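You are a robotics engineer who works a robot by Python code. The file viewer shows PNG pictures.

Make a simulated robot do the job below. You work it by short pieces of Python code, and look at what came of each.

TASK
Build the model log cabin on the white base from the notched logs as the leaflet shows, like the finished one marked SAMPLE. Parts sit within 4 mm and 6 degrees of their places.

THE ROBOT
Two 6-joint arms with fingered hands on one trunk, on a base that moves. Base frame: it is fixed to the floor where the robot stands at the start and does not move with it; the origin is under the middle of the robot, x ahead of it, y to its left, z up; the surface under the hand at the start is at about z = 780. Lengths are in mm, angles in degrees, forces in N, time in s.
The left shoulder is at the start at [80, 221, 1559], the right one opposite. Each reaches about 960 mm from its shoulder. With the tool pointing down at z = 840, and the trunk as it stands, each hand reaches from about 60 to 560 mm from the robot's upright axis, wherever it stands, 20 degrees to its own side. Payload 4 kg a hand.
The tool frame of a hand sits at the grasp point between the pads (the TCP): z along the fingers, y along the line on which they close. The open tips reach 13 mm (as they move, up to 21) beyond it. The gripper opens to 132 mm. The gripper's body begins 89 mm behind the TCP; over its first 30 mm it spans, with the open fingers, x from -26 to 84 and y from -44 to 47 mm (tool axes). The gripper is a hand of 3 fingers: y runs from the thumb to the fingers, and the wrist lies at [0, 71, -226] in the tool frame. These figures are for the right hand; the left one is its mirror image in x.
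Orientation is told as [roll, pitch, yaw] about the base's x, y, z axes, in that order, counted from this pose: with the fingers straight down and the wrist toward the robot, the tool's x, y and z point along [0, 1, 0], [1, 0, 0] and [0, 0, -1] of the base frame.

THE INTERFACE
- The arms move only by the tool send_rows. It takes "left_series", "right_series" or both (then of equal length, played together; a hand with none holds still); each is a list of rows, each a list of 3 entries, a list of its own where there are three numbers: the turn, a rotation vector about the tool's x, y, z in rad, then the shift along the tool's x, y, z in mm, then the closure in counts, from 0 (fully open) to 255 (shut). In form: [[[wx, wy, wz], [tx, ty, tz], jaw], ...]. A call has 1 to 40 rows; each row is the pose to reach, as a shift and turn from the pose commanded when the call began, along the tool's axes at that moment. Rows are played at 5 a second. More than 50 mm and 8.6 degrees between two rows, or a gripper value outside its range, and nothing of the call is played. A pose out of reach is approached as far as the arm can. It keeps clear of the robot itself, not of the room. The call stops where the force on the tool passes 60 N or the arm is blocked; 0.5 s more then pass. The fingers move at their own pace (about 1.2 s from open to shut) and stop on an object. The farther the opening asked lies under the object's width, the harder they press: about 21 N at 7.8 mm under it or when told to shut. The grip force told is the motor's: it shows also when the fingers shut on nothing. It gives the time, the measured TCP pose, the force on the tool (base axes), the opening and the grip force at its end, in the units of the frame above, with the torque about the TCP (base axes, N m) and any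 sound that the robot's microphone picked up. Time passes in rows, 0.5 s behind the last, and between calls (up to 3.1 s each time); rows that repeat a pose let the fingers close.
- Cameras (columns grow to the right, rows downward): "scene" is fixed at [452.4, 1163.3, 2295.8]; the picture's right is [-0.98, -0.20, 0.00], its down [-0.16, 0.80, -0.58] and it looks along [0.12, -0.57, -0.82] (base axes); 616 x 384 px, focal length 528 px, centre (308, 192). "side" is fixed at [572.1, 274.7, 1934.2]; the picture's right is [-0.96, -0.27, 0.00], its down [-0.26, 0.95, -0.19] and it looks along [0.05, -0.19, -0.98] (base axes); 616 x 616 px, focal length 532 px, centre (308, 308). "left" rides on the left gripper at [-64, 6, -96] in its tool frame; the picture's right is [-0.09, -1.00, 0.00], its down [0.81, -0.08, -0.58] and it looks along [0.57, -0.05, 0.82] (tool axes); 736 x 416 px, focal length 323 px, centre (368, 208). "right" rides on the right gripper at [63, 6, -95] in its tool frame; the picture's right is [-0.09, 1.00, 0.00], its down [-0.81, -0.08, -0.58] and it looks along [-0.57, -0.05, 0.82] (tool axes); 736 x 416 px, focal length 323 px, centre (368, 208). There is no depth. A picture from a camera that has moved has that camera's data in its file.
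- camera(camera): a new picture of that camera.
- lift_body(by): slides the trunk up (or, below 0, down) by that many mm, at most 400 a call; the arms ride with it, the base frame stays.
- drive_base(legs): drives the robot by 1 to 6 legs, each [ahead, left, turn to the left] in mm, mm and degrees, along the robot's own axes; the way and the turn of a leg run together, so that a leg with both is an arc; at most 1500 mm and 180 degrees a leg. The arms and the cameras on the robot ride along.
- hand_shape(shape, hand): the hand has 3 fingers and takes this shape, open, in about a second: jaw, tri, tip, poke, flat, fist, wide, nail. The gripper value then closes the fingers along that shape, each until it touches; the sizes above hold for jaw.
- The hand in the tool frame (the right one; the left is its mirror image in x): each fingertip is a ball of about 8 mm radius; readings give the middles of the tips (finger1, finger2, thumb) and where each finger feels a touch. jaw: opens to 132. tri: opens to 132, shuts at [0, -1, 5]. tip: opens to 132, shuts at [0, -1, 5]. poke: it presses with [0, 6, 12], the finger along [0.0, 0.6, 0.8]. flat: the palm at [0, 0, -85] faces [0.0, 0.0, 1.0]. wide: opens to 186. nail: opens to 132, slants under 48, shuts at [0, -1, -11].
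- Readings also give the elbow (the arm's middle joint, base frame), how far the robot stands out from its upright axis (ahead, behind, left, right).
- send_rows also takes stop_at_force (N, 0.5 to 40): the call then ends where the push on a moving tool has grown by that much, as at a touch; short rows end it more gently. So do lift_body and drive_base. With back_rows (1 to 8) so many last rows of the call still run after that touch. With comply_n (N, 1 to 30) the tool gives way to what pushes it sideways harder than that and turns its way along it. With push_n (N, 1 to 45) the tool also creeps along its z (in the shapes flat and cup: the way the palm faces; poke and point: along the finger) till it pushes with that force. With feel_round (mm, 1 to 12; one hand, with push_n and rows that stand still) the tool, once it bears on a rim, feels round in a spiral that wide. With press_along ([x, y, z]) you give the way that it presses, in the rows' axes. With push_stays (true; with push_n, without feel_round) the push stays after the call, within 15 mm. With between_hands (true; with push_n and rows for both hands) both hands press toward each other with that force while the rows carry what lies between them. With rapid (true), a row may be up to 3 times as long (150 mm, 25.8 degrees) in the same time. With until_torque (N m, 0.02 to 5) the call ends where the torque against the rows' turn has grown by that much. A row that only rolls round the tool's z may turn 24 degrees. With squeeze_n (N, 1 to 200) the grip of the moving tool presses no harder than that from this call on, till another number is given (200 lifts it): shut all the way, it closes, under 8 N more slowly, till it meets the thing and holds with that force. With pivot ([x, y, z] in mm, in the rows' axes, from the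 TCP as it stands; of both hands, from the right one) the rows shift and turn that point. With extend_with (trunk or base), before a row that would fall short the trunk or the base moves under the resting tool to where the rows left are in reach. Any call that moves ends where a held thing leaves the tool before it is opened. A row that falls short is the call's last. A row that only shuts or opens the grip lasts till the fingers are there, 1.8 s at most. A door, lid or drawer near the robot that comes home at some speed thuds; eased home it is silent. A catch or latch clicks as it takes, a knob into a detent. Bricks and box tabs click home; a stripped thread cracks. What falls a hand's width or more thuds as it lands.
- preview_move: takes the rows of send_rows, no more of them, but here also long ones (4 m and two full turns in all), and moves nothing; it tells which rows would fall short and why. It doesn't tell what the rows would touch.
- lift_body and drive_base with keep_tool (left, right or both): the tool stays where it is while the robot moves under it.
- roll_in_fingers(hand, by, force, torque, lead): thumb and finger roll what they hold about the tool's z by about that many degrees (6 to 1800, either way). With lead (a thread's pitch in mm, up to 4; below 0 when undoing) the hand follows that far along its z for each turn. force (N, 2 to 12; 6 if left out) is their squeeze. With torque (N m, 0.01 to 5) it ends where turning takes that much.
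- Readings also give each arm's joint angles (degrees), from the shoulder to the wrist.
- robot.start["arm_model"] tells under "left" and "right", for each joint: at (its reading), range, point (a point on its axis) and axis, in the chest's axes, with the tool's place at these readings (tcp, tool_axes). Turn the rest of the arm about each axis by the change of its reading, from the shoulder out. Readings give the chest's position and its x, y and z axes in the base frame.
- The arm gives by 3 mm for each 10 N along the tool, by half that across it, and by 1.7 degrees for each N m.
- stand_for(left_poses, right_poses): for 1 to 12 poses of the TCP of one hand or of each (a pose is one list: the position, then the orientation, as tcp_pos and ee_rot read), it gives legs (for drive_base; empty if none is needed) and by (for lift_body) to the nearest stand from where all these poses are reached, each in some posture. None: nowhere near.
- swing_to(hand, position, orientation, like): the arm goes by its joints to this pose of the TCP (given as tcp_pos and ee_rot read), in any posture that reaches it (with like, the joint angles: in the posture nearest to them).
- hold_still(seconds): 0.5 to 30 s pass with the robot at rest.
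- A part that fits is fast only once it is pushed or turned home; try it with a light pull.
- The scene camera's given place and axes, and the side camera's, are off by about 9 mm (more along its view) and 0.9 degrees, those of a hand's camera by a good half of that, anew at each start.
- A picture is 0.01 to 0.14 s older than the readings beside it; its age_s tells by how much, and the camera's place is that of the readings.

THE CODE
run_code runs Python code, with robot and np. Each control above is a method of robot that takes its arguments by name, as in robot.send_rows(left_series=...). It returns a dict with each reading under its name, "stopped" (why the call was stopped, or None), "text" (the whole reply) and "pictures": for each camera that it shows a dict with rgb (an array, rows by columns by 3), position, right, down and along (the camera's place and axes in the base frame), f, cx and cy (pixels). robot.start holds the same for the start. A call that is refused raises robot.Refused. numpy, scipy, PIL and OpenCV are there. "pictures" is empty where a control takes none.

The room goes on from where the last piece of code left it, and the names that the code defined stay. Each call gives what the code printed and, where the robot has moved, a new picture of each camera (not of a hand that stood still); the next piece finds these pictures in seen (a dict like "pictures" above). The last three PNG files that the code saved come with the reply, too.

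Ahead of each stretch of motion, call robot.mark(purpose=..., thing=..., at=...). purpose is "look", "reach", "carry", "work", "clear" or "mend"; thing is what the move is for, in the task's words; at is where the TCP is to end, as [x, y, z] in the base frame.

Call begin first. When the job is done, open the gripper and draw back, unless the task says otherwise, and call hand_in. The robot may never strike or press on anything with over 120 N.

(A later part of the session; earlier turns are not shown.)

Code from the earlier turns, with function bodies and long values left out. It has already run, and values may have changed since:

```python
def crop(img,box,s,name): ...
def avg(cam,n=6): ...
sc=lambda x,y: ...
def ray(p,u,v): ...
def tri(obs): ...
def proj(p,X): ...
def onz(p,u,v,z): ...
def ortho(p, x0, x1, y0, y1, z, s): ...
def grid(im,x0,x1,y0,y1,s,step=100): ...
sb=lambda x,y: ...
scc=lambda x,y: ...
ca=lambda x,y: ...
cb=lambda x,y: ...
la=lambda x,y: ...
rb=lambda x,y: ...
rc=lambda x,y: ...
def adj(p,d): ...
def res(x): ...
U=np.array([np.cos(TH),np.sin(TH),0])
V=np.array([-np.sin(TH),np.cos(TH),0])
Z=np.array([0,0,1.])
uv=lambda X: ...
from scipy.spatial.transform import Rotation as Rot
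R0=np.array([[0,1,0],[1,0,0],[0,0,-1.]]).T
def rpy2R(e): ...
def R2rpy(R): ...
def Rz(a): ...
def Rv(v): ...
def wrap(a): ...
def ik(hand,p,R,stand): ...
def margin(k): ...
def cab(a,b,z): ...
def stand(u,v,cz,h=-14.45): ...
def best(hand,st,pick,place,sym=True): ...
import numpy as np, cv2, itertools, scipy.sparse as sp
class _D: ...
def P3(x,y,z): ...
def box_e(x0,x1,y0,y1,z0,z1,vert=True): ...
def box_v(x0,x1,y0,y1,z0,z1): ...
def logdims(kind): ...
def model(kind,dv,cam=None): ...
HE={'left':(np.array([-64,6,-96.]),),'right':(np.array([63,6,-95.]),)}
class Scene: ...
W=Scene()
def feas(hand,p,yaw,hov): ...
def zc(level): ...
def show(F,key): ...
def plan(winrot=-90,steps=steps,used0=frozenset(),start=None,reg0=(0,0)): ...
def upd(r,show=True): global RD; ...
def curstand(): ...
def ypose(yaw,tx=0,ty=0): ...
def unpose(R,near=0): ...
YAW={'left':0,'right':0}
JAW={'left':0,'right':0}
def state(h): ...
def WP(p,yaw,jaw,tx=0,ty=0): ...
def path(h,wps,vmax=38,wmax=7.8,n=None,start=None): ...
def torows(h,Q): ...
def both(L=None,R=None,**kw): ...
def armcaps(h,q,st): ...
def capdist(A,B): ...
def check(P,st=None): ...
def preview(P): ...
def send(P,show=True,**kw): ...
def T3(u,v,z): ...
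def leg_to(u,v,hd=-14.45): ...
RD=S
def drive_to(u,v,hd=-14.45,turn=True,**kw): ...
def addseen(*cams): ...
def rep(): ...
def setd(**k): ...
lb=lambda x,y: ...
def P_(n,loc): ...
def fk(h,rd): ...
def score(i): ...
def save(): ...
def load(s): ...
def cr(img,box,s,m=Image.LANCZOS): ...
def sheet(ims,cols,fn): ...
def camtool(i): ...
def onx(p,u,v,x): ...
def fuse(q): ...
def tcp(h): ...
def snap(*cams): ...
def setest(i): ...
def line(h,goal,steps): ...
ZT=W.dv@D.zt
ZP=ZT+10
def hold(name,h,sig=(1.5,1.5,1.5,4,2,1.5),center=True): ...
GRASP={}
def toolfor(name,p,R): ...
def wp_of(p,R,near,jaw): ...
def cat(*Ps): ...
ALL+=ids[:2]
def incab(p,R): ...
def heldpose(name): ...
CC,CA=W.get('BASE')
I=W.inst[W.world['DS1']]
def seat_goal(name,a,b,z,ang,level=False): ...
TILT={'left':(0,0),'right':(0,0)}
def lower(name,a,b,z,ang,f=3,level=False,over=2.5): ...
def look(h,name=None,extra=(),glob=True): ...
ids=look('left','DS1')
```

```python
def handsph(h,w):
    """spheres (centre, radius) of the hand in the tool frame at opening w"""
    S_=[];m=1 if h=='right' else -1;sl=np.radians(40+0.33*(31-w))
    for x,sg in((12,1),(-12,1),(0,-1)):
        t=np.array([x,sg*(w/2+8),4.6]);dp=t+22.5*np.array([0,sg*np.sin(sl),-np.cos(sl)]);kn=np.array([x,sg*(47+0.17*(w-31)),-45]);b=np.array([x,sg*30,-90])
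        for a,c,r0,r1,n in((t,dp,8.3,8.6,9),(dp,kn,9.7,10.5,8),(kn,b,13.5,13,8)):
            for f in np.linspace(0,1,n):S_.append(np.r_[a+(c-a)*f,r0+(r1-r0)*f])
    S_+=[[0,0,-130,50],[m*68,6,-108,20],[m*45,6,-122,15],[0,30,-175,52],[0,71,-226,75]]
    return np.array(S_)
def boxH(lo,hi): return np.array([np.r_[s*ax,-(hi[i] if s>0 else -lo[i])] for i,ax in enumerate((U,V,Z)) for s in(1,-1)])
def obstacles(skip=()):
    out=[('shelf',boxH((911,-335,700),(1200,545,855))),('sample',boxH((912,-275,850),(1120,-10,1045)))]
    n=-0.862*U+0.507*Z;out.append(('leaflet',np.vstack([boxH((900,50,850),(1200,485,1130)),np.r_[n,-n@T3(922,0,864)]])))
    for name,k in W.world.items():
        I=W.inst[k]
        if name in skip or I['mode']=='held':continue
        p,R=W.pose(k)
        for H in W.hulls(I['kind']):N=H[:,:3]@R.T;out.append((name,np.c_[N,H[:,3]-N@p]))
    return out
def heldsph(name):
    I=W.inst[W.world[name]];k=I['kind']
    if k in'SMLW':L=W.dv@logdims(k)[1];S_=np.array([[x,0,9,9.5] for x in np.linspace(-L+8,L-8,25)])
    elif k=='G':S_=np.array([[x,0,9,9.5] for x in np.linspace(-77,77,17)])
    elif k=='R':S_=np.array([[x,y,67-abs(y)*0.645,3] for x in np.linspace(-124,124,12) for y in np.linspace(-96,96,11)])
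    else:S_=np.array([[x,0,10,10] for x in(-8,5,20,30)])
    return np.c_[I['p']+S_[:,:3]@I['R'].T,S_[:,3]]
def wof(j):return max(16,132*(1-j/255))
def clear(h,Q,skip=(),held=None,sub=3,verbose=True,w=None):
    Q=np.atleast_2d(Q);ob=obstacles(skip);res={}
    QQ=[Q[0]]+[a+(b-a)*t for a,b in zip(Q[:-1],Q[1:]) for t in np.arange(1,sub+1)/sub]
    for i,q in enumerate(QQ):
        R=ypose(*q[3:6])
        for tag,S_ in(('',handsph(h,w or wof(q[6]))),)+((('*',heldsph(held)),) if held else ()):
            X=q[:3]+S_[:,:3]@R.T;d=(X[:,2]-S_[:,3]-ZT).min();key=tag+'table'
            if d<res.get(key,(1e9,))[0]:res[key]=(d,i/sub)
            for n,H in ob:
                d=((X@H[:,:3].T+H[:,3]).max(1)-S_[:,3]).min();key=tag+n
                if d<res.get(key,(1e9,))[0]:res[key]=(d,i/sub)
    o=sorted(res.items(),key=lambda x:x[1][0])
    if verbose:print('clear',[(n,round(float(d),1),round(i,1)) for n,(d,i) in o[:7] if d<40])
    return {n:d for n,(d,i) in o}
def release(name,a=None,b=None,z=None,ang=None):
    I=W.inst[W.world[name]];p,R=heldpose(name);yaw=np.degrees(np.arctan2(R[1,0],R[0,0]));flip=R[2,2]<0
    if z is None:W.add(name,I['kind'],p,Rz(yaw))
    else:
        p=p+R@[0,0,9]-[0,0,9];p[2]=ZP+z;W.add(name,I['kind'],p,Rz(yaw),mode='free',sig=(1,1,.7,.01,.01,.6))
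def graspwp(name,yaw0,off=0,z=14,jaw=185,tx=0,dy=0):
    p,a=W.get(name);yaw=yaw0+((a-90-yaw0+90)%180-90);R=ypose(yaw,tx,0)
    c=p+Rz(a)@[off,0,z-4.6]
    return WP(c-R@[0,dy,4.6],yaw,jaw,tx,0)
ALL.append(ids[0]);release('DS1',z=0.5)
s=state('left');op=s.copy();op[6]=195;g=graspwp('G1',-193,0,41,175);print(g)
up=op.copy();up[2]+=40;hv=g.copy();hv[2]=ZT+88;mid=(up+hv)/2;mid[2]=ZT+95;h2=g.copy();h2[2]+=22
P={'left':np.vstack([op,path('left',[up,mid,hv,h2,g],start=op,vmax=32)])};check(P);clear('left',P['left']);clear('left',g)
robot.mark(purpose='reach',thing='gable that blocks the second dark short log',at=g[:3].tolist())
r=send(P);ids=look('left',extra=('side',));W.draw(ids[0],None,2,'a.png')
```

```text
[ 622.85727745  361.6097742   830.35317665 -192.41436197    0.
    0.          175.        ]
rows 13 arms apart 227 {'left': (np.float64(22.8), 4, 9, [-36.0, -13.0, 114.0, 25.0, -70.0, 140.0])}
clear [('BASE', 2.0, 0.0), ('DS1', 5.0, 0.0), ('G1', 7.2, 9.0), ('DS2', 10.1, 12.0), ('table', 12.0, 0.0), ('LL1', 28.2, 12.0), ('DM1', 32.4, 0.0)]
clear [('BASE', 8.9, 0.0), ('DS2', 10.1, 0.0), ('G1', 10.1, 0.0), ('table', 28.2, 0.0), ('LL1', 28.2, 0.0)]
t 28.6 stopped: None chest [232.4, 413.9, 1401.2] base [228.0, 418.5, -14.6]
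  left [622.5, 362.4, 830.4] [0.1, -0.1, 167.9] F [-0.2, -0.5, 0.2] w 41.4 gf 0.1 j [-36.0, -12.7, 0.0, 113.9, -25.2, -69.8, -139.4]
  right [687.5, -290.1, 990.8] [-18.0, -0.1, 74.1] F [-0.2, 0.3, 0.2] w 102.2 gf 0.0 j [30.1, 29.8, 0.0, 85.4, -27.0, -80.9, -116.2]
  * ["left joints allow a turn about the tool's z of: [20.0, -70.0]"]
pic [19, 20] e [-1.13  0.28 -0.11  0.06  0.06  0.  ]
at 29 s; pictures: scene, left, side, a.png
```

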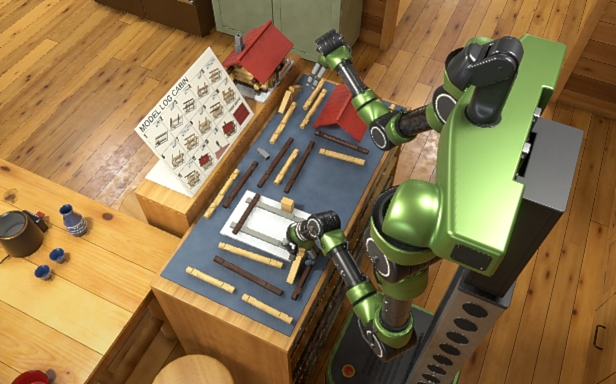

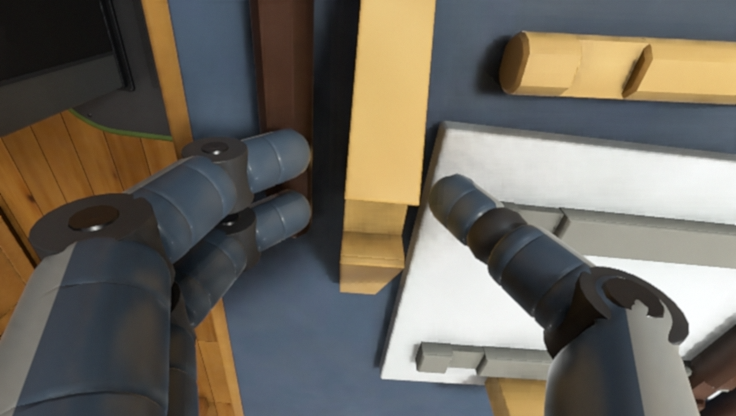

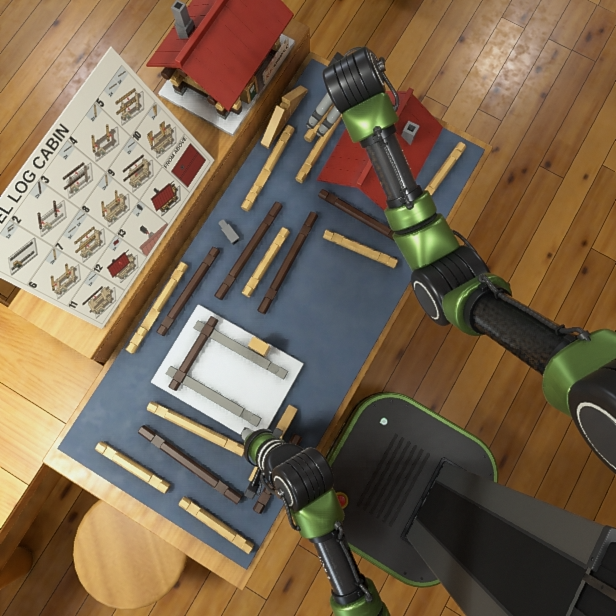

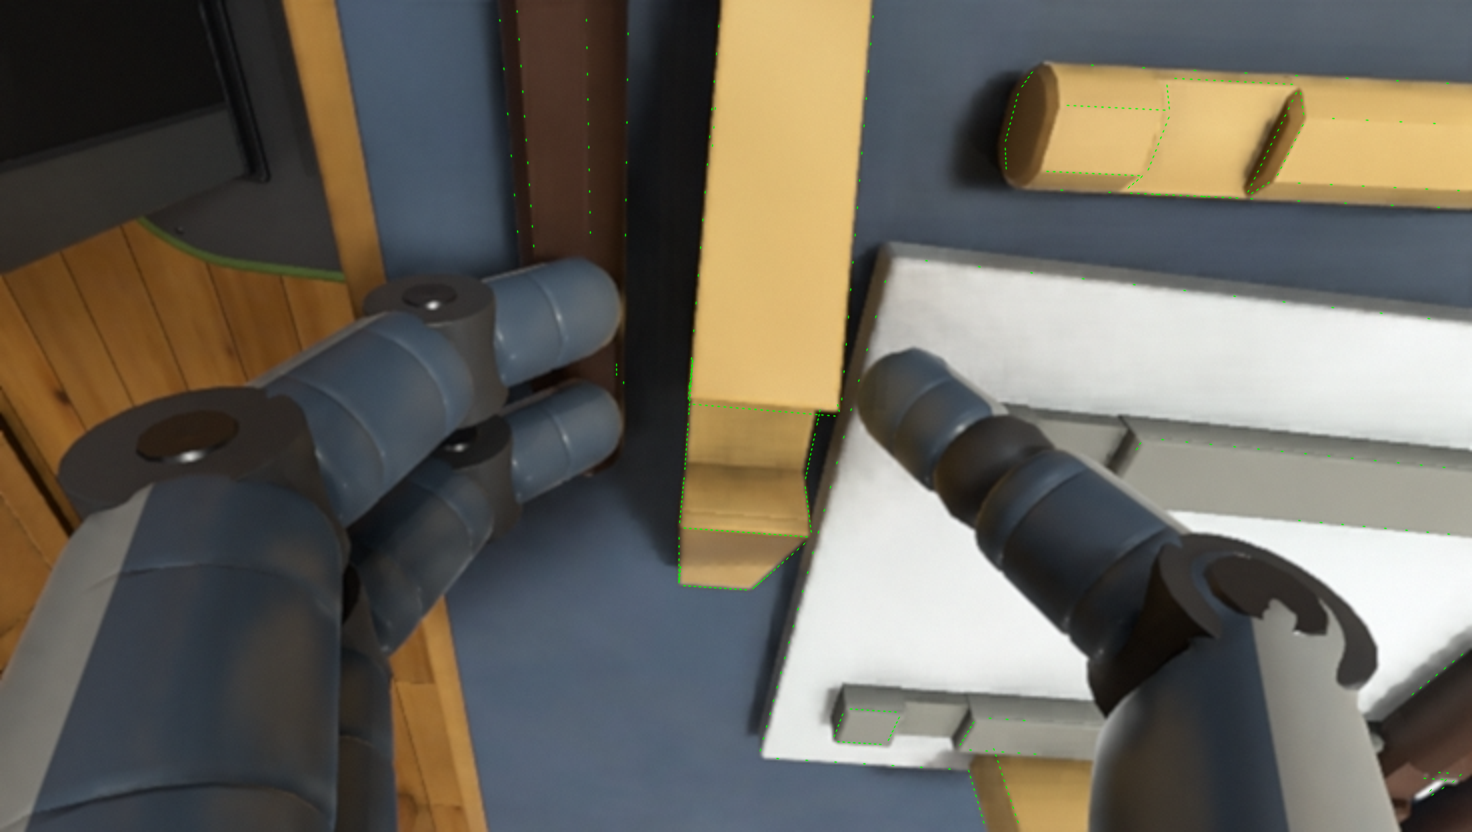

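```python
def glob(new,mms=(1.5,1.2)):
    for i in new:
        if i not in ALL:ALL.append(i)
    for mm in mms:
        for i in new:W.match(i,mm)
        W.solve(ALL,it=2)
    for i in new:
        if W.pics[i]['cam'] in HE:setest(i)
    global CC,CA,ZT,ZP
    CC,CA=W.get('BASE');ZT=CC[2];ZP=ZT+10
glob(ids);print(CC,CA,W.cam['left'].round(2),incab(*W.pose(W.world['DS1'])))
g=graspwp('G1',-193,0,41,175);print(g-state('left'));gc=g.copy();gc[6]=255
GRASP['left']=(g[:3],ypose(*g[3:6]));hold('G1','left')
pt_,Rt=toolfor('G1',T3(505,215,ZT+4),Rz(76));hv=wp_of(pt_,Rt,-193,255)
up=gc.copy();up[2]+=18;h2=hv.copy();h2[2]+=14;mid=(up+h2)/2;mid[2]+=12
P={'left':np.vstack([g,gc,path('left',[up,mid,h2,hv],start=gc,vmax=32)])};check(P);clear('left',P['left'],held='G1')
robot.mark(purpose='carry',thing='gable that blocks the second dark short log',at=hv[:3].tolist())
r=send(P,squeeze_n=12)
s=state('left');Q=np.tile(hv,(8,1));Q[:,:2]=s[:2];Q[:,2]=s[2]-np.arange(1,9)
r=send({'left':Q},stop_at_force=2.5);ids=snap('left','side')
```

```text
[756.91056132 249.26507441 789.30262719] -13.386251591837327 [-1.29  0.47  7.58  0.25  0.22 -0.01] [ 8.064e+01 -3.000e-02  7.200e-01  8.999e+01  0.000e+00 -0.000e+00]
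[ 1.60716405 -0.67828266 -0.24878616 -0.25820561  0.05832031 -0.01832363
  0.        ]
rows 14 arms apart -41 {'left': (np.float64(30.6), 2, 7, [-63.0, 22.0, 73.0, 36.0, -78.0, 114.0])}
clear [('*table', -0.5, 0.0), ('BASE', 9.3, 0.0), ('DS2', 10.1, 0.0), ('*DS2', 14.9, 0.0), ('*BASE', 15.5, 0.0), ('LL1', 27.9, 0.0), ('table', 28.1, 0.0)]
t 33.2 stopped: None chest [232.3, 413.4, 1402.2] base [228.0, 418.5, -14.6]
  left [541.8, 81.3, 835.5] [0.1, 0.3, 166.0] F [0.6, -0.4, -1.1] w 17.1 gf 11.6 j [-63.3, 21.9, 0.0, 73.2, -36.6, -77.4, -113.6]
  right [687.5, -289.2, 990.6] [-17.9, -0.1, 74.1] F [0.5, 0.5, -0.5] w 102.2 gf 0.1 j [30.0, 29.7, 0.0, 85.7, -27.1, -81.1, -116.2]
  * ['left_touch: [[-11.8, 9.3, 5.1], [12.2, 8.9, 4.9], [-0.6, -10.6, 3.0]]', "left joints allow a turn about the tool's z of: [50.0, 0.0]"]
t 35.3 stopped: stopped in row 8 (left hand): the force on the tool changed by as much as was asked; the commanded pose now lies on the row's line, as far along as the tool got chest [231.8, 413.0, 1402.2] base [228.0, 418.5, -14.6]
  left [543.3, 81.6, 830.0] [0.4, -0.3, 165.9] F [-0.5, 0.7, 0.1] w 16.9 gf 12.3 j [-62.9, 22.0, 0.0, 72.4, -36.0, -76.7, -113.4]
  right [687.3, -290.1, 989.7] [-17.9, -0.1, 74.0] F [-1.0, -1.2, -0.6] w 102.2 gf 0.1 j [30.0, 29.8, 0.0, 85.6, -27.1, -81.0, -116.2]
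  * ['left_touch: [[-10.7, 9.2, 4.8], [12.5, 9.0, 5.0], [0.1, -11.2, 2.7]]', "left joints allow a turn about the tool's z of: [50.0, 0.0]", "stopped in row 8 (left hand): the force on the tool changed by as much as was asked; the commanded pose now lies on the row's line, as far along as the tool got"]
at 35 s; pictures: scene, left, side
```

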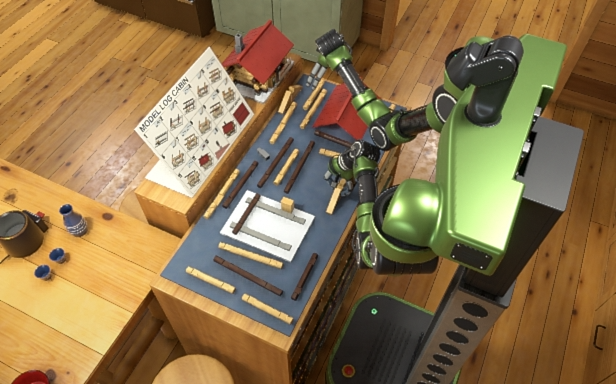

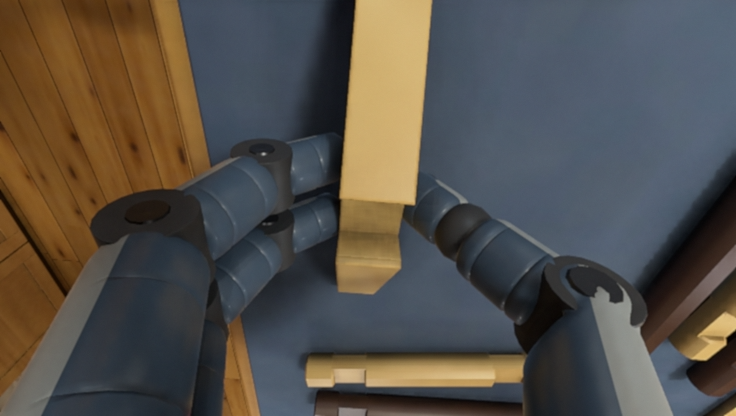

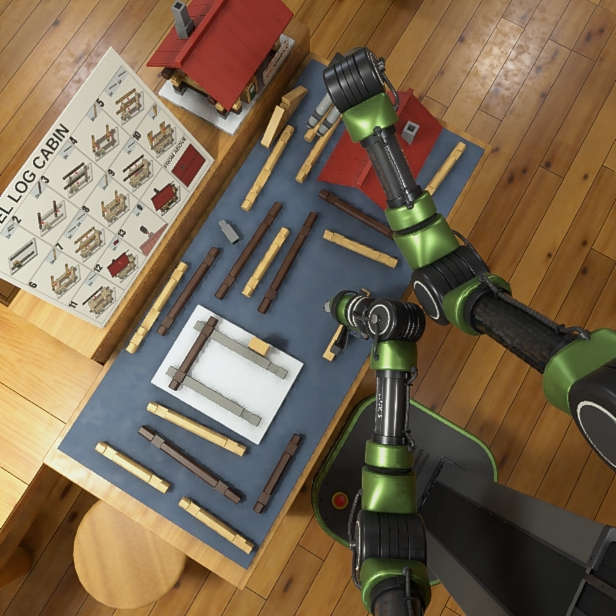

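```python
st=curstand();cl,kl=armcaps('left',state('left'),st);crr,kr=armcaps('right',state('right'),st)
print(uv(kl['wrist']),uv(kr['elbow']),uv(np.array(RD['right_elbow'])),uv(kr['wrist']),[[round(capdist([a],[b])) for b in crr] for a in cl])
W.fit(ids[:1],mms=(2.5,1.5,1.2),cams=False,dims=False,free=[W.world['G1']]);setest(ids[0]);print(W.inst[W.world['G1']]['p'],heldpose('G1')[0],R2rpy(heldpose('G1')[1]@R0))
release('G1')
def gate(P,h=None,held=None,skip=(),lim=0.5,apart=15,ok=(),w=None):
    d,m=check(P);good=d>apart and m>0
    for hh in P:
        c=clear(hh,P[hh],skip=skip,held=held if (h is None or hh==h) else None,w=w if hh==h else None)
        bad={k:round(v,1) for k,v in c.items() if v<lim and k not in ok and k not in('table','*table')}
        if bad or c['table']<-0.5:good=False;print('BAD',bad)
    if not good:raise RuntimeError('gate')
s=state('left');op=s.copy();op[6]=180;g=graspwp('DS2',-193,0,16,180)
w1=op.copy();w1[:3]+=60*V+12*Z;w2=op.copy();w2[:3]=T3(490,420,ZT+70);hv=g.copy();hv[2]=ZT+48
P={'left':np.vstack([op,path('left',[w1,w2,hv,g],start=op,vmax=34)])}
print([round(capdist(armcaps('left',q,st)[0],crr)) for q in P['left']]);check(P);clear('left',P['left'])
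crop(W.pics[ids[1]]['rgb'],(320,230,500,400),6,'a.png');crop(seen['scene']['rgb'],(310,100,430,220),8,'b.png')
```

```text
[ 436.1  215.7 1056. ] [ 388.4  125.8 1093.9] [ 385.9  127.8 1097.5] [ 670.5  -37.1 1204.5] [[283, 281, 87, 69, 279], [288, 265, -8, -26, 280], [302, 258, -15, -33, 288], [622, 561, 270, 224, 613], [341, 327, 121, 103, 335]]
[ 0.07541845 -0.61447661 41.09065014] [543.35852716  80.33126167 788.32036384] [2.10022642e-02 3.42131376e-01 7.56392666e+01]
[-34, -22, 4, 32, 60, 87, 115, 144, 172, 202, 231, 260, 276, 280]
rows 14 arms apart -34 {'left': (np.float64(24.6), 11, 7, [-32.0, -21.0, 117.0, 24.0, -63.0, 142.0])}
clear [('table', 3.1, 13.0), ('G1', 8.4, 0.0), ('DS2', 9.2, 13.0), ('BASE', 18.4, 13.0), ('LL1', 23.8, 13.0)]
at 35 s; pictures: a.png, b.png
```

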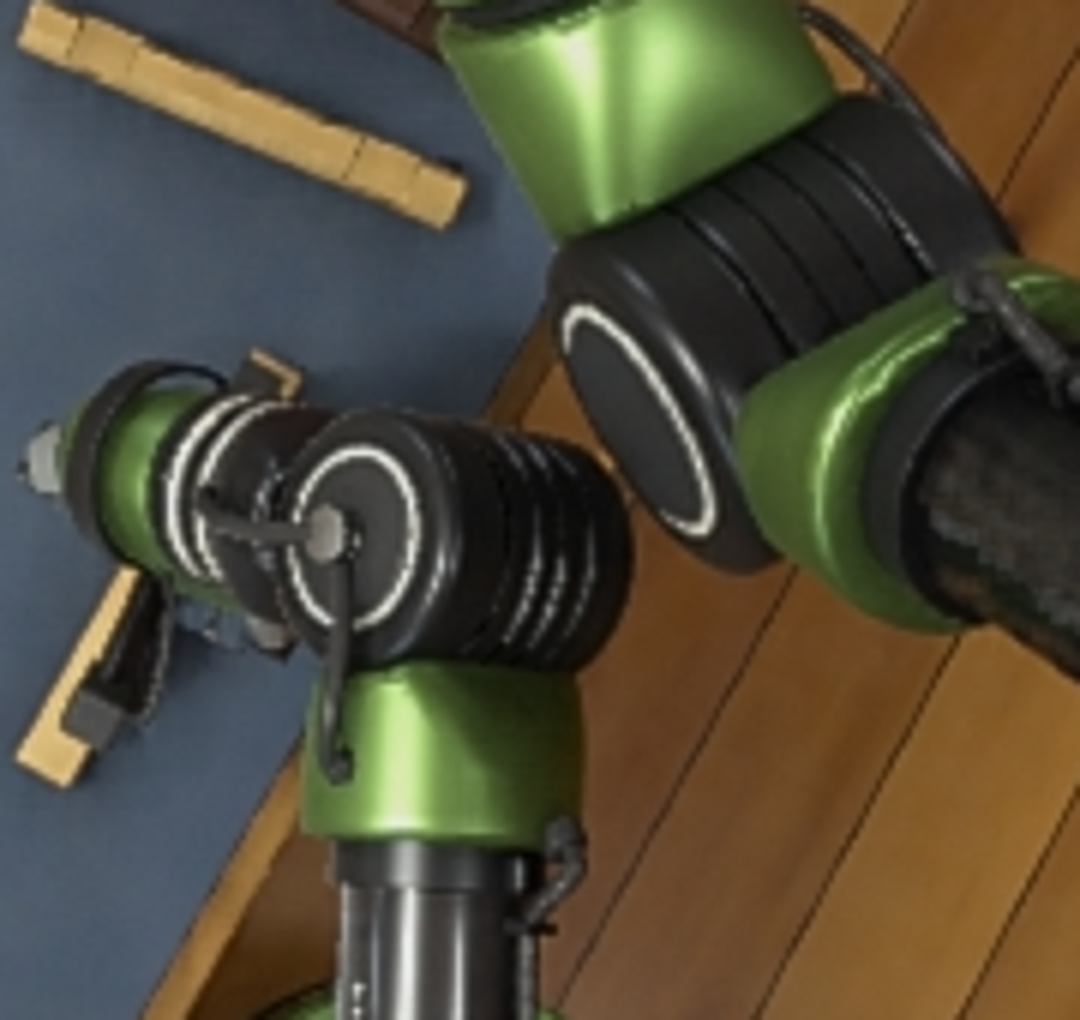

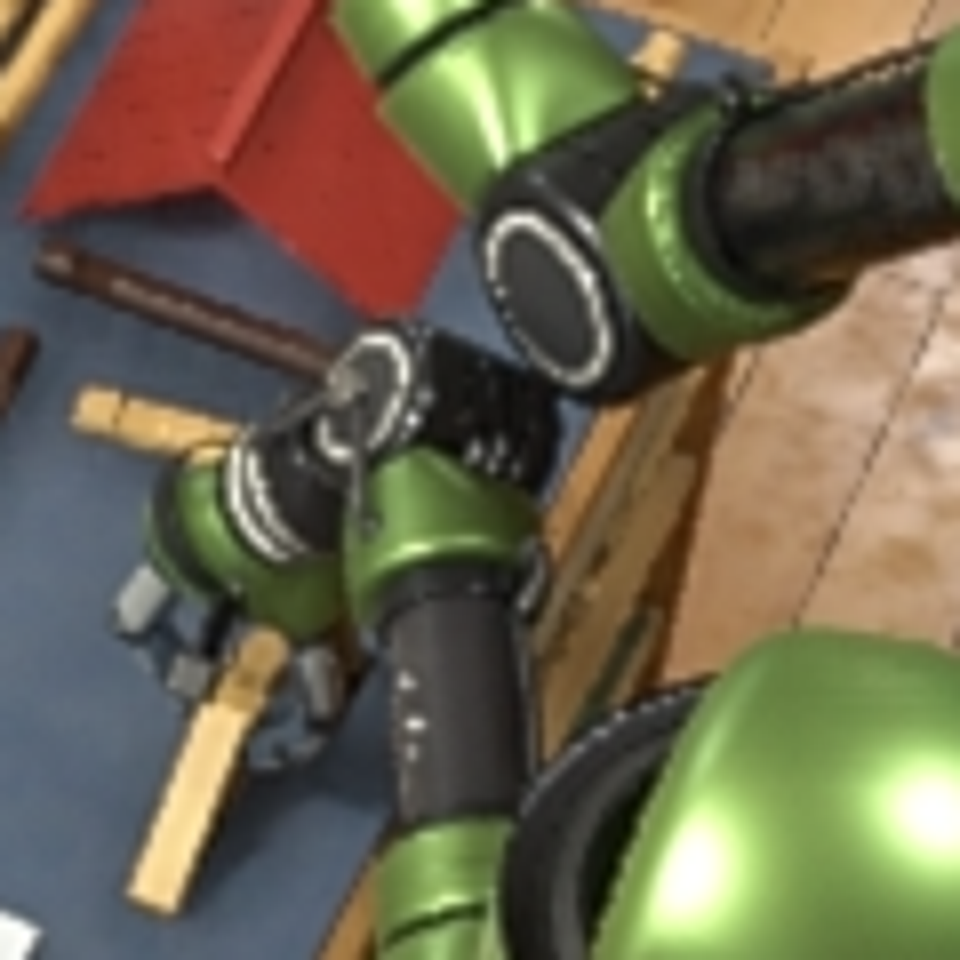

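```python
robot.mark(purpose='reach',thing='second dark short log',at=g[:3].tolist())
r=send(P);ids=look('left',extra=('side',));W.fit(ids[1:],mms=(3,2),cams=False,dims=False,free=[W.world['G1']]);glob(ids);print(uv(W.get('G1')[0]),W.get('G1')[1]);W.draw(ids[0],None,2,'a.png')
print(graspwp('DS2',-193,0,14,180)-state('left'))
```

```text
t 39.6 stopped: None chest [232.0, 415.1, 1401.4] base [228.0, 418.5, -14.6]
  left [596.1, 414.7, 808.3] [-0.4, -0.1, 167.2] F [0.1, -0.2, 0.6] w 39.3 gf 0.0 j [-33.1, -21.3, 0.0, 117.0, -24.6, -63.5, -140.4]
  right [687.0, -289.6, 990.2] [-18.0, -0.1, 74.1] F [-0.2, 0.0, -0.4] w 102.2 gf 0.1 j [30.1, 29.8, 0.0, 85.3, -27.0, -80.9, -116.2]
  * ["left joints allow a turn about the tool's z of: [20.0, -80.0]"]
pic [23, 24] e [ 0.27 -0.64  0.18  0.03  0.03  0.04]
[506.  214.2 789.3] 75.61875460513201
[ 1.76565567 -0.23814171 -4.78309138 -0.22673698  0.06508761  0.4245927
  0.        ]
at 40 s; pictures: scene, left, side, a.png
```

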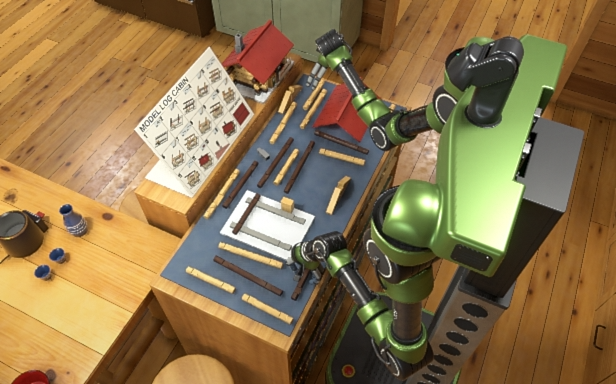

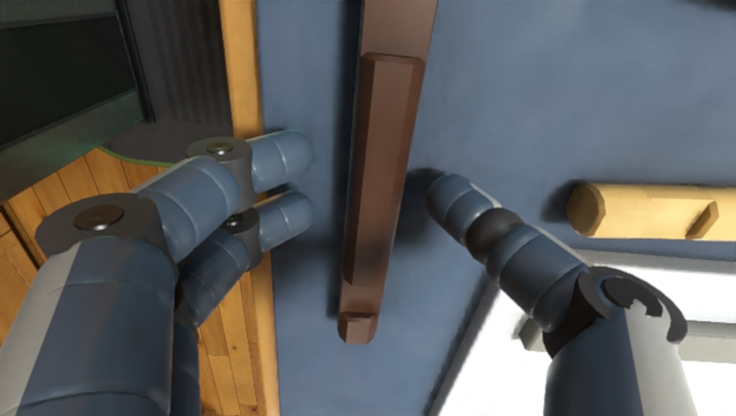

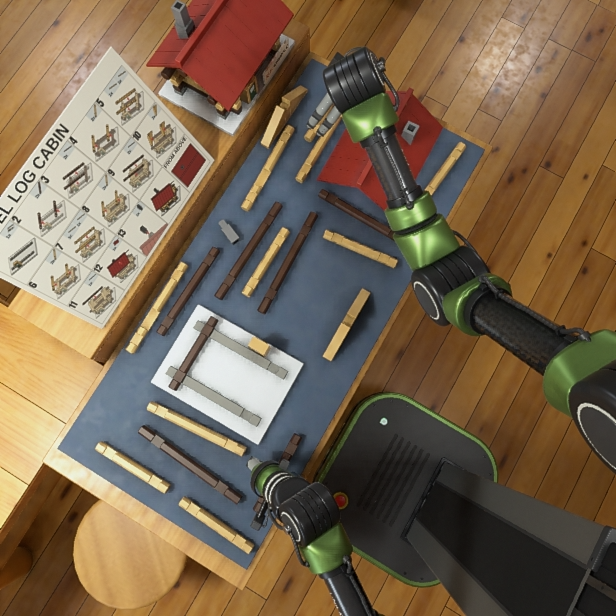

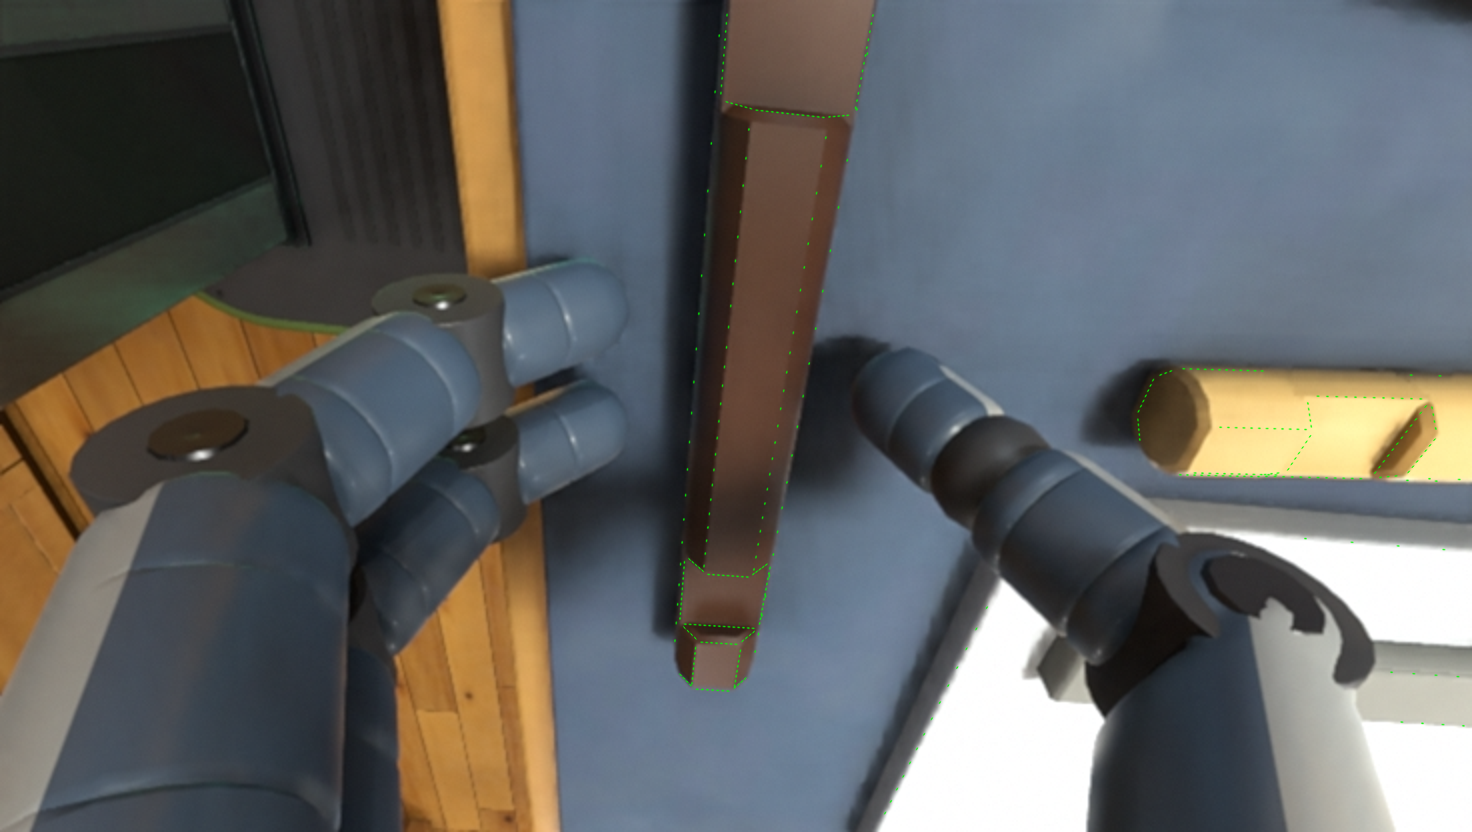

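```python
def grip_rows(h,name,g,sig=(1.2,1.2,1,1,1,1.2)):
    s=state(h);g=g.copy();g[6]=JAW[h];gc=g.copy();gc[6]=255;print('last correction',(g-s)[:6].round(1))
    GRASP[h]=(g[:3],ypose(*g[3:6]));hold(name,h,sig=sig);TILT[h]=tuple(g[4:6])
    pre=[g,g] if np.linalg.norm(g[:3]-s[:3])>2.5 else [g]
    return np.array(pre+[gc]),gc
def hoverwp(name,a,b,z,ang,near,dz=16):
    pt_,Rt=toolfor(name,cab(a,b,ZP+z+dz),Rz(CA+ang));return wp_of(pt_,Rt,near,255)
def carry_rows(h,gc,hv,top,lift=30,via=(),vmax=36,n=None):
    up=gc.copy();up[2]+=lift;h2=hv.copy();h2[2]=max(hv[2]+14,top-14);mid=(up+h2)/2;mid[2]=top
    return path(h,[up]+(list(via) or [mid])+[h2,hv],start=gc,vmax=vmax,n=n)
def unhold(name): W.world[name]=max(k for k,I in enumerate(W.inst) if I['name']==name and I['mode']!='held')
pre,gc=grip_rows('left','DS2',graspwp('DS2',-193,0,14.2))
hv=hoverwp('DS2',-80,0,0.7,90,-193)
P={'left':np.vstack([pre,carry_rows('left',gc,hv,ZT+62)])};gate(P,'left','DS2')
robot.mark(purpose='carry',thing='second dark short log',at=hv[:3].tolist())
r=send(P,squeeze_n=12);ids=look('left','DS2');W.draw(ids[0],None,2,'a.png')
```

```text
last correction [ 1.8 -0.2 -4.6 -0.2  0.1  0.4]
rows 11 arms apart 187 {'left': (np.float64(25.8), 4, 6, [-38.0, 4.0, 97.0, 26.0, -70.0, 139.0])}
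clear [('*table', -0.5, 0.0), ('table', 1.3, 0.0), ('*BASE', 6.6, 10.0), ('BASE', 17.9, 10.0), ('*DL1', 22.9, 4.0), ('LL1', 23.6, 0.0), ('*LL1', 28.1, 5.7)]
t 43.8 stopped: None chest [230.8, 413.9, 1402.7] base [228.0, 418.5, -14.6]
  left [679.6, 269.0, 832.5] [-0.1, 0.0, 166.8] F [0.3, 0.5, 0.1] w 17.0 gf 11.8 j [-38.0, 3.8, 0.0, 97.2, -25.9, -69.9, -138.4]
  right [688.2, -289.2, 991.4] [-18.0, -0.1, 74.1] F [0.1, 0.8, 0.3] w 102.2 gf 0.0 j [30.1, 29.7, 0.0, 85.6, -27.0, -81.0, -116.2]
  * ['left_touch: [[-11.6, 9.9, 5.1], [12.4, 9.1, 4.9], [-0.4, -9.4, 4.3]]', "left joints allow a turn about the tool's z of: [20.0, -80.0]"]
pic [25] e [-0.38 -0.31 -0.49  0.08 -0.03  0.03]
DS2 in hand [ 0.08  0.43 14.29] cabin [-80.48   1.21  17.51  90.17  -0.26  -0.49]
at 44 s; pictures: scene, left, side, a.png
```

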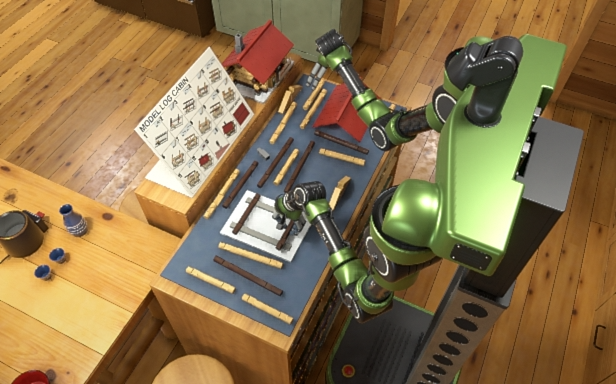

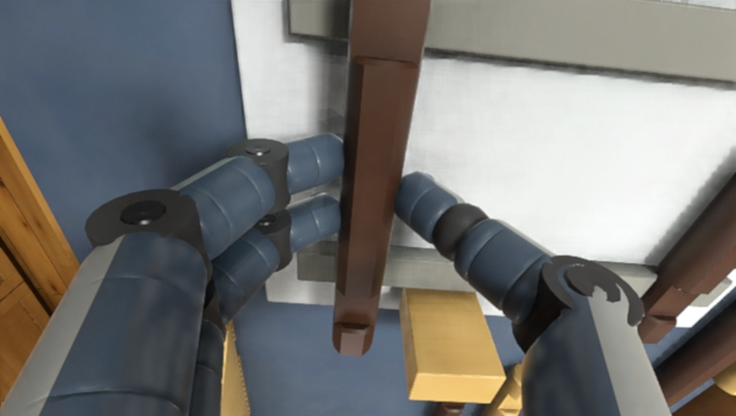

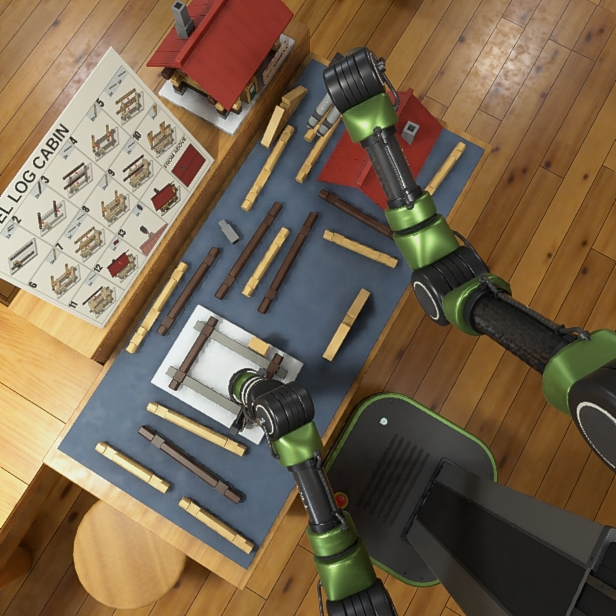

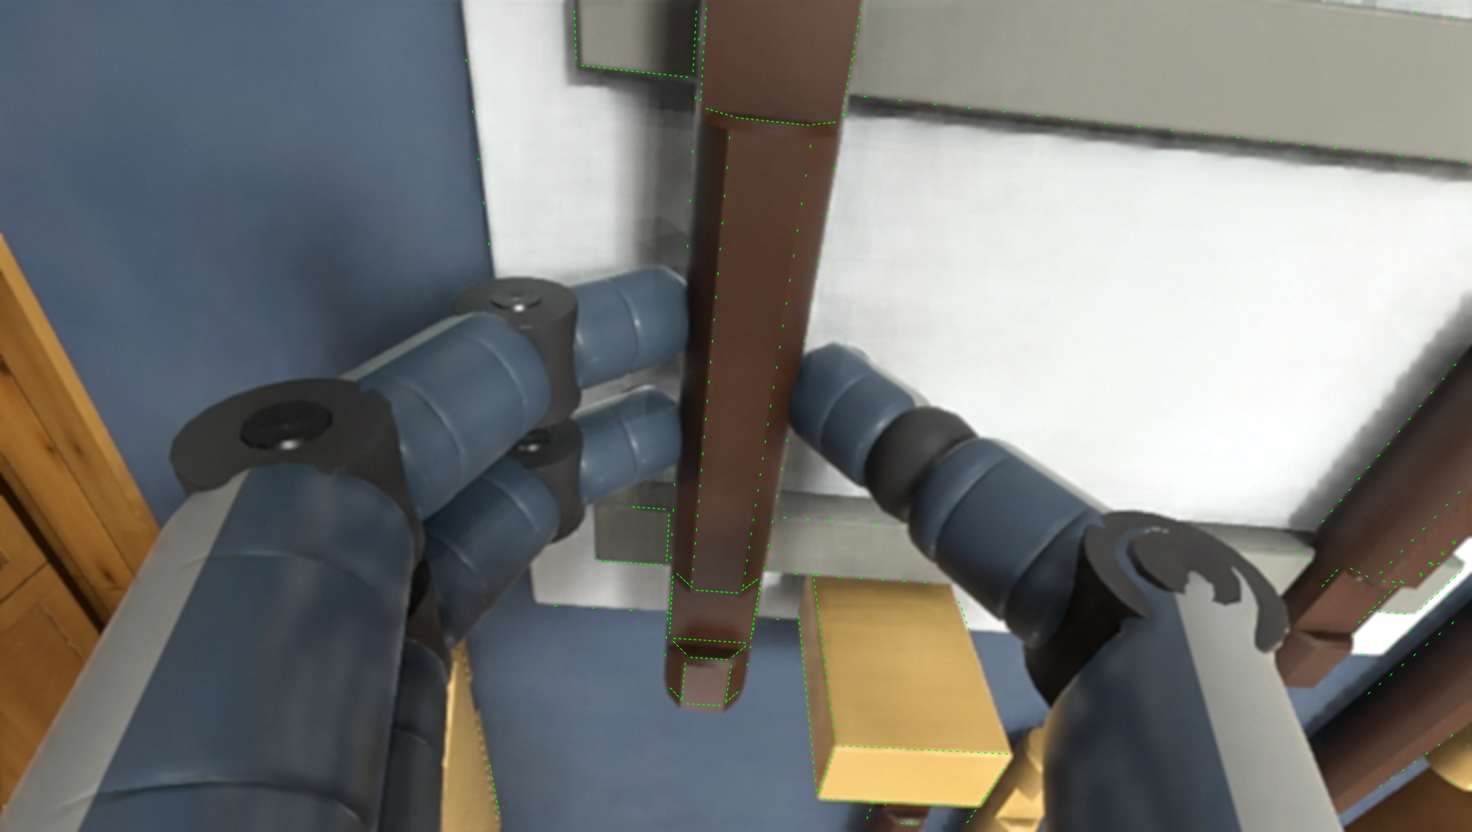

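```python
g=lower('DS2',-80,0,0.7,90);ids=look('left','DS2');W.draw(ids[0],None,2,'a.png')
```

```text
rows 12 arms apart 189 {'left': (np.float64(33.1), 0, 0, [-38.0, 4.0, 94.0, 26.0, -67.0, 138.0])}
goal [ 679.55  267.79  814.31 -193.38    0.      0.    255.  ] from [ 6.7930e+02  2.6905e+02  8.3112e+02 -1.9321e+02  5.0000e-02 -1.5000e-01
  2.5500e+02]
t 46.1 stopped: stopped in row 9 (left hand): the force on the tool changed by as much as was asked; the commanded pose now lies on the row's line, as far along as the tool got chest [231.1, 413.8, 1402.6] base [228.0, 418.5, -14.6]
  left [680.1, 266.3, 819.8] [0.3, 0.1, 166.3] F [1.7, 1.4, 1.3] w 18.2 gf 12.3 j [-38.1, 3.7, 0.0, 95.2, -25.9, -67.5, -137.6]
  right [688.7, -289.6, 991.1] [-18.0, -0.1, 74.1] F [0.5, -0.6, -0.4] w 102.2 gf 0.1 j [30.1, 29.8, 0.0, 85.5, -27.0, -81.0, -116.2]
  * ['left_touch: [[-12.2, 8.0, 3.9], [12.5, 10.1, 4.1], [-0.1, -9.8, 3.4]]', "left joints allow a turn about the tool's z of: [20.0, -80.0]", "stopped in row 9 (left hand): the force on the tool changed by as much as was asked; the commanded pose now lies on the row's line, as far along as the tool got"]
height over seat 5.5 torque [0.02, 0.0, 0.01]
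pic [26] e [ 0.05  0.19 -0.08 -0.02 -0.08  0.07]
DS2 in hand [-0.12 -0.26 14.08] cabin [-79.07  -1.47   5.51  89.68  -0.32  -0.39]
at 46 s; pictures: scene, left, side, a.png
```

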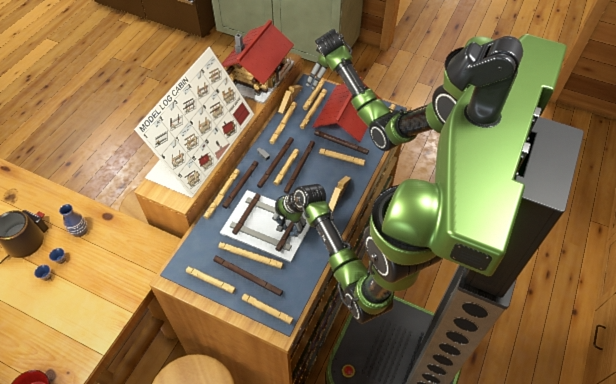

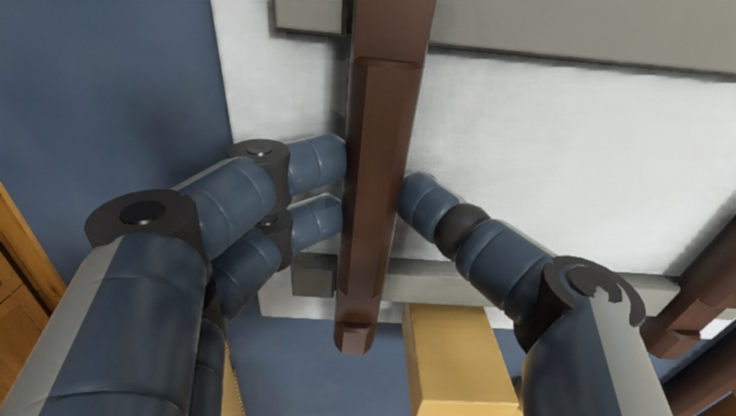

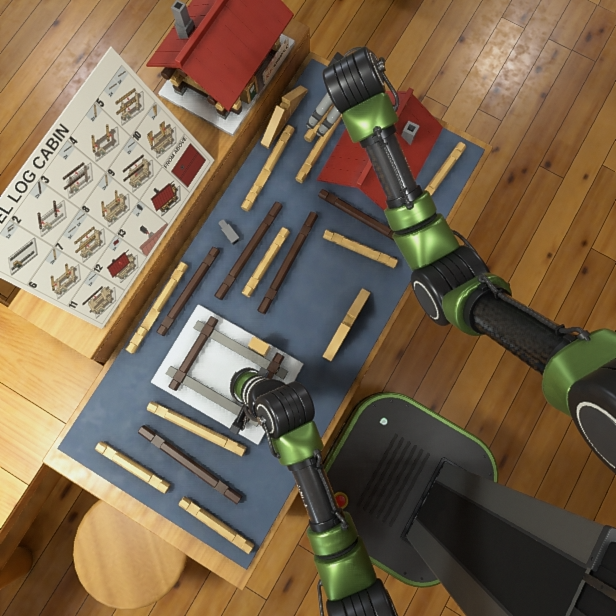

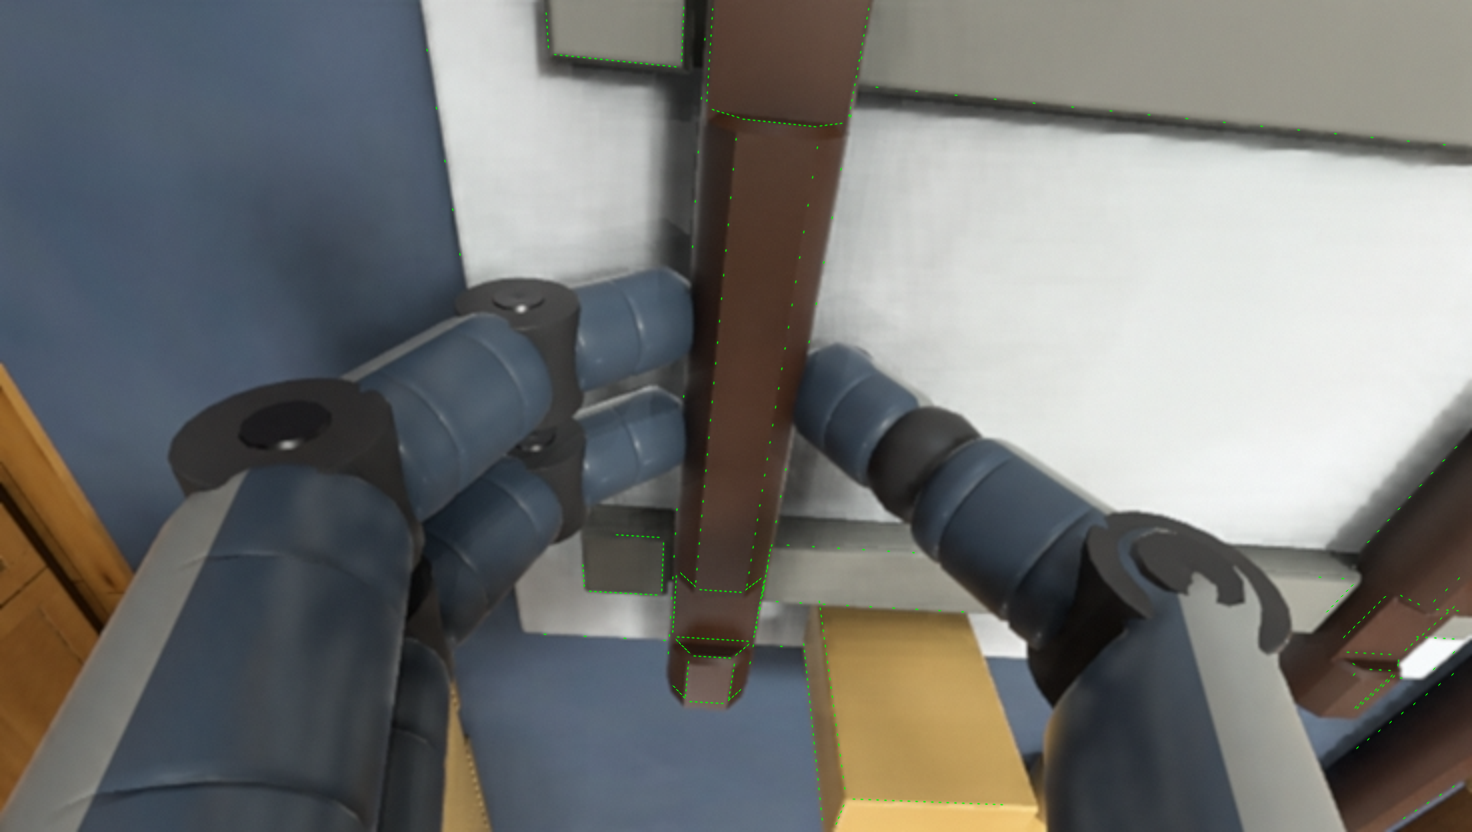

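```python
def lower(name,a,b,z,ang,f=5,level=False,over=3,rise=0):
    h=W.inst[W.world[name]]['hand'];g=seat_goal(name,a,b,z,ang,level);s=state(h);z0=s[2];zs=[]
    if rise:zs=[z0+rise,z0+rise];zz=z0-0.5
    else:zz=z0-1
    while zz>g[2]-over:
        zs.append(zz);zz-=3 if zz-g[2]>12 else 1.5 if zz-g[2]>2.5 else 1
    Q=np.tile(g,(len(zs),1));Q[:,2]=zs
    k=min(3,max(1,int(np.ceil(np.abs(g-s)[[0,1,3,4,5]].max()/2))))
    for i in range(k):Q[i,[0,1,3,4,5]]=(s+(g-s)*(i+1)/k)[[0,1,3,4,5]]
    P={h:Q};print('shift',(g-s)[:6].round(2))
    r=send(P,stop_at_force=f);print('height over seat',round(r[h+'_tcp_pos'][2]-g[2],1),'torque',r[h+'_ft_torque']);return g
g=lower('DS2',-79.4,0,0.7,90,rise=0.8);ids=look('left','DS2');W.draw(ids[0],None,2,'a.png')
```

```text
shift [ 0.07  1.46 -4.81  0.32 -0.21 -0.32]
t 48.6 stopped: stopped in row 9 (left hand): the force on the tool changed by as much as was asked; the commanded pose now lies on the row's line, as far along as the tool got chest [230.8, 413.6, 1402.6] base [228.0, 418.5, -14.6]
  left [679.8, 268.6, 814.3] [-0.2, -0.1, 166.7] F [-1.1, 0.3, 1.9] w 18.3 gf 11.5 j [-38.0, 3.9, 0.0, 94.3, -26.3, -67.6, -137.1]
  right [687.0, -290.4, 990.7] [-18.0, -0.1, 74.0] F [1.3, -1.1, 0.0] w 102.2 gf 0.1 j [30.1, 29.8, 0.0, 85.5, -27.0, -81.0, -116.2]
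  * ['left_touch: [[-12.4, 9.9, 4.0], [11.9, 9.3, 3.8], [0.3, -10.2, 3.5]]', "left joints allow a turn about the tool's z of: [20.0, -80.0]", "stopped in row 9 (left hand): the force on the tool changed by as much as was asked; the commanded pose now lies on the row's line, as far along as the tool got"]
height over seat 0.2 torque [-0.03, 0.04, 0.02]
pic [27] e [-0.07 -0.51  0.55  0.04  0.    0.06]
DS2 in hand [ 0.03 -0.26 13.87] cabin [-7.957e+01  3.000e-01  1.070e+00  9.011e+01 -4.000e-01  7.000e-02]
at 49 s; pictures: scene, left, side, a.png
```

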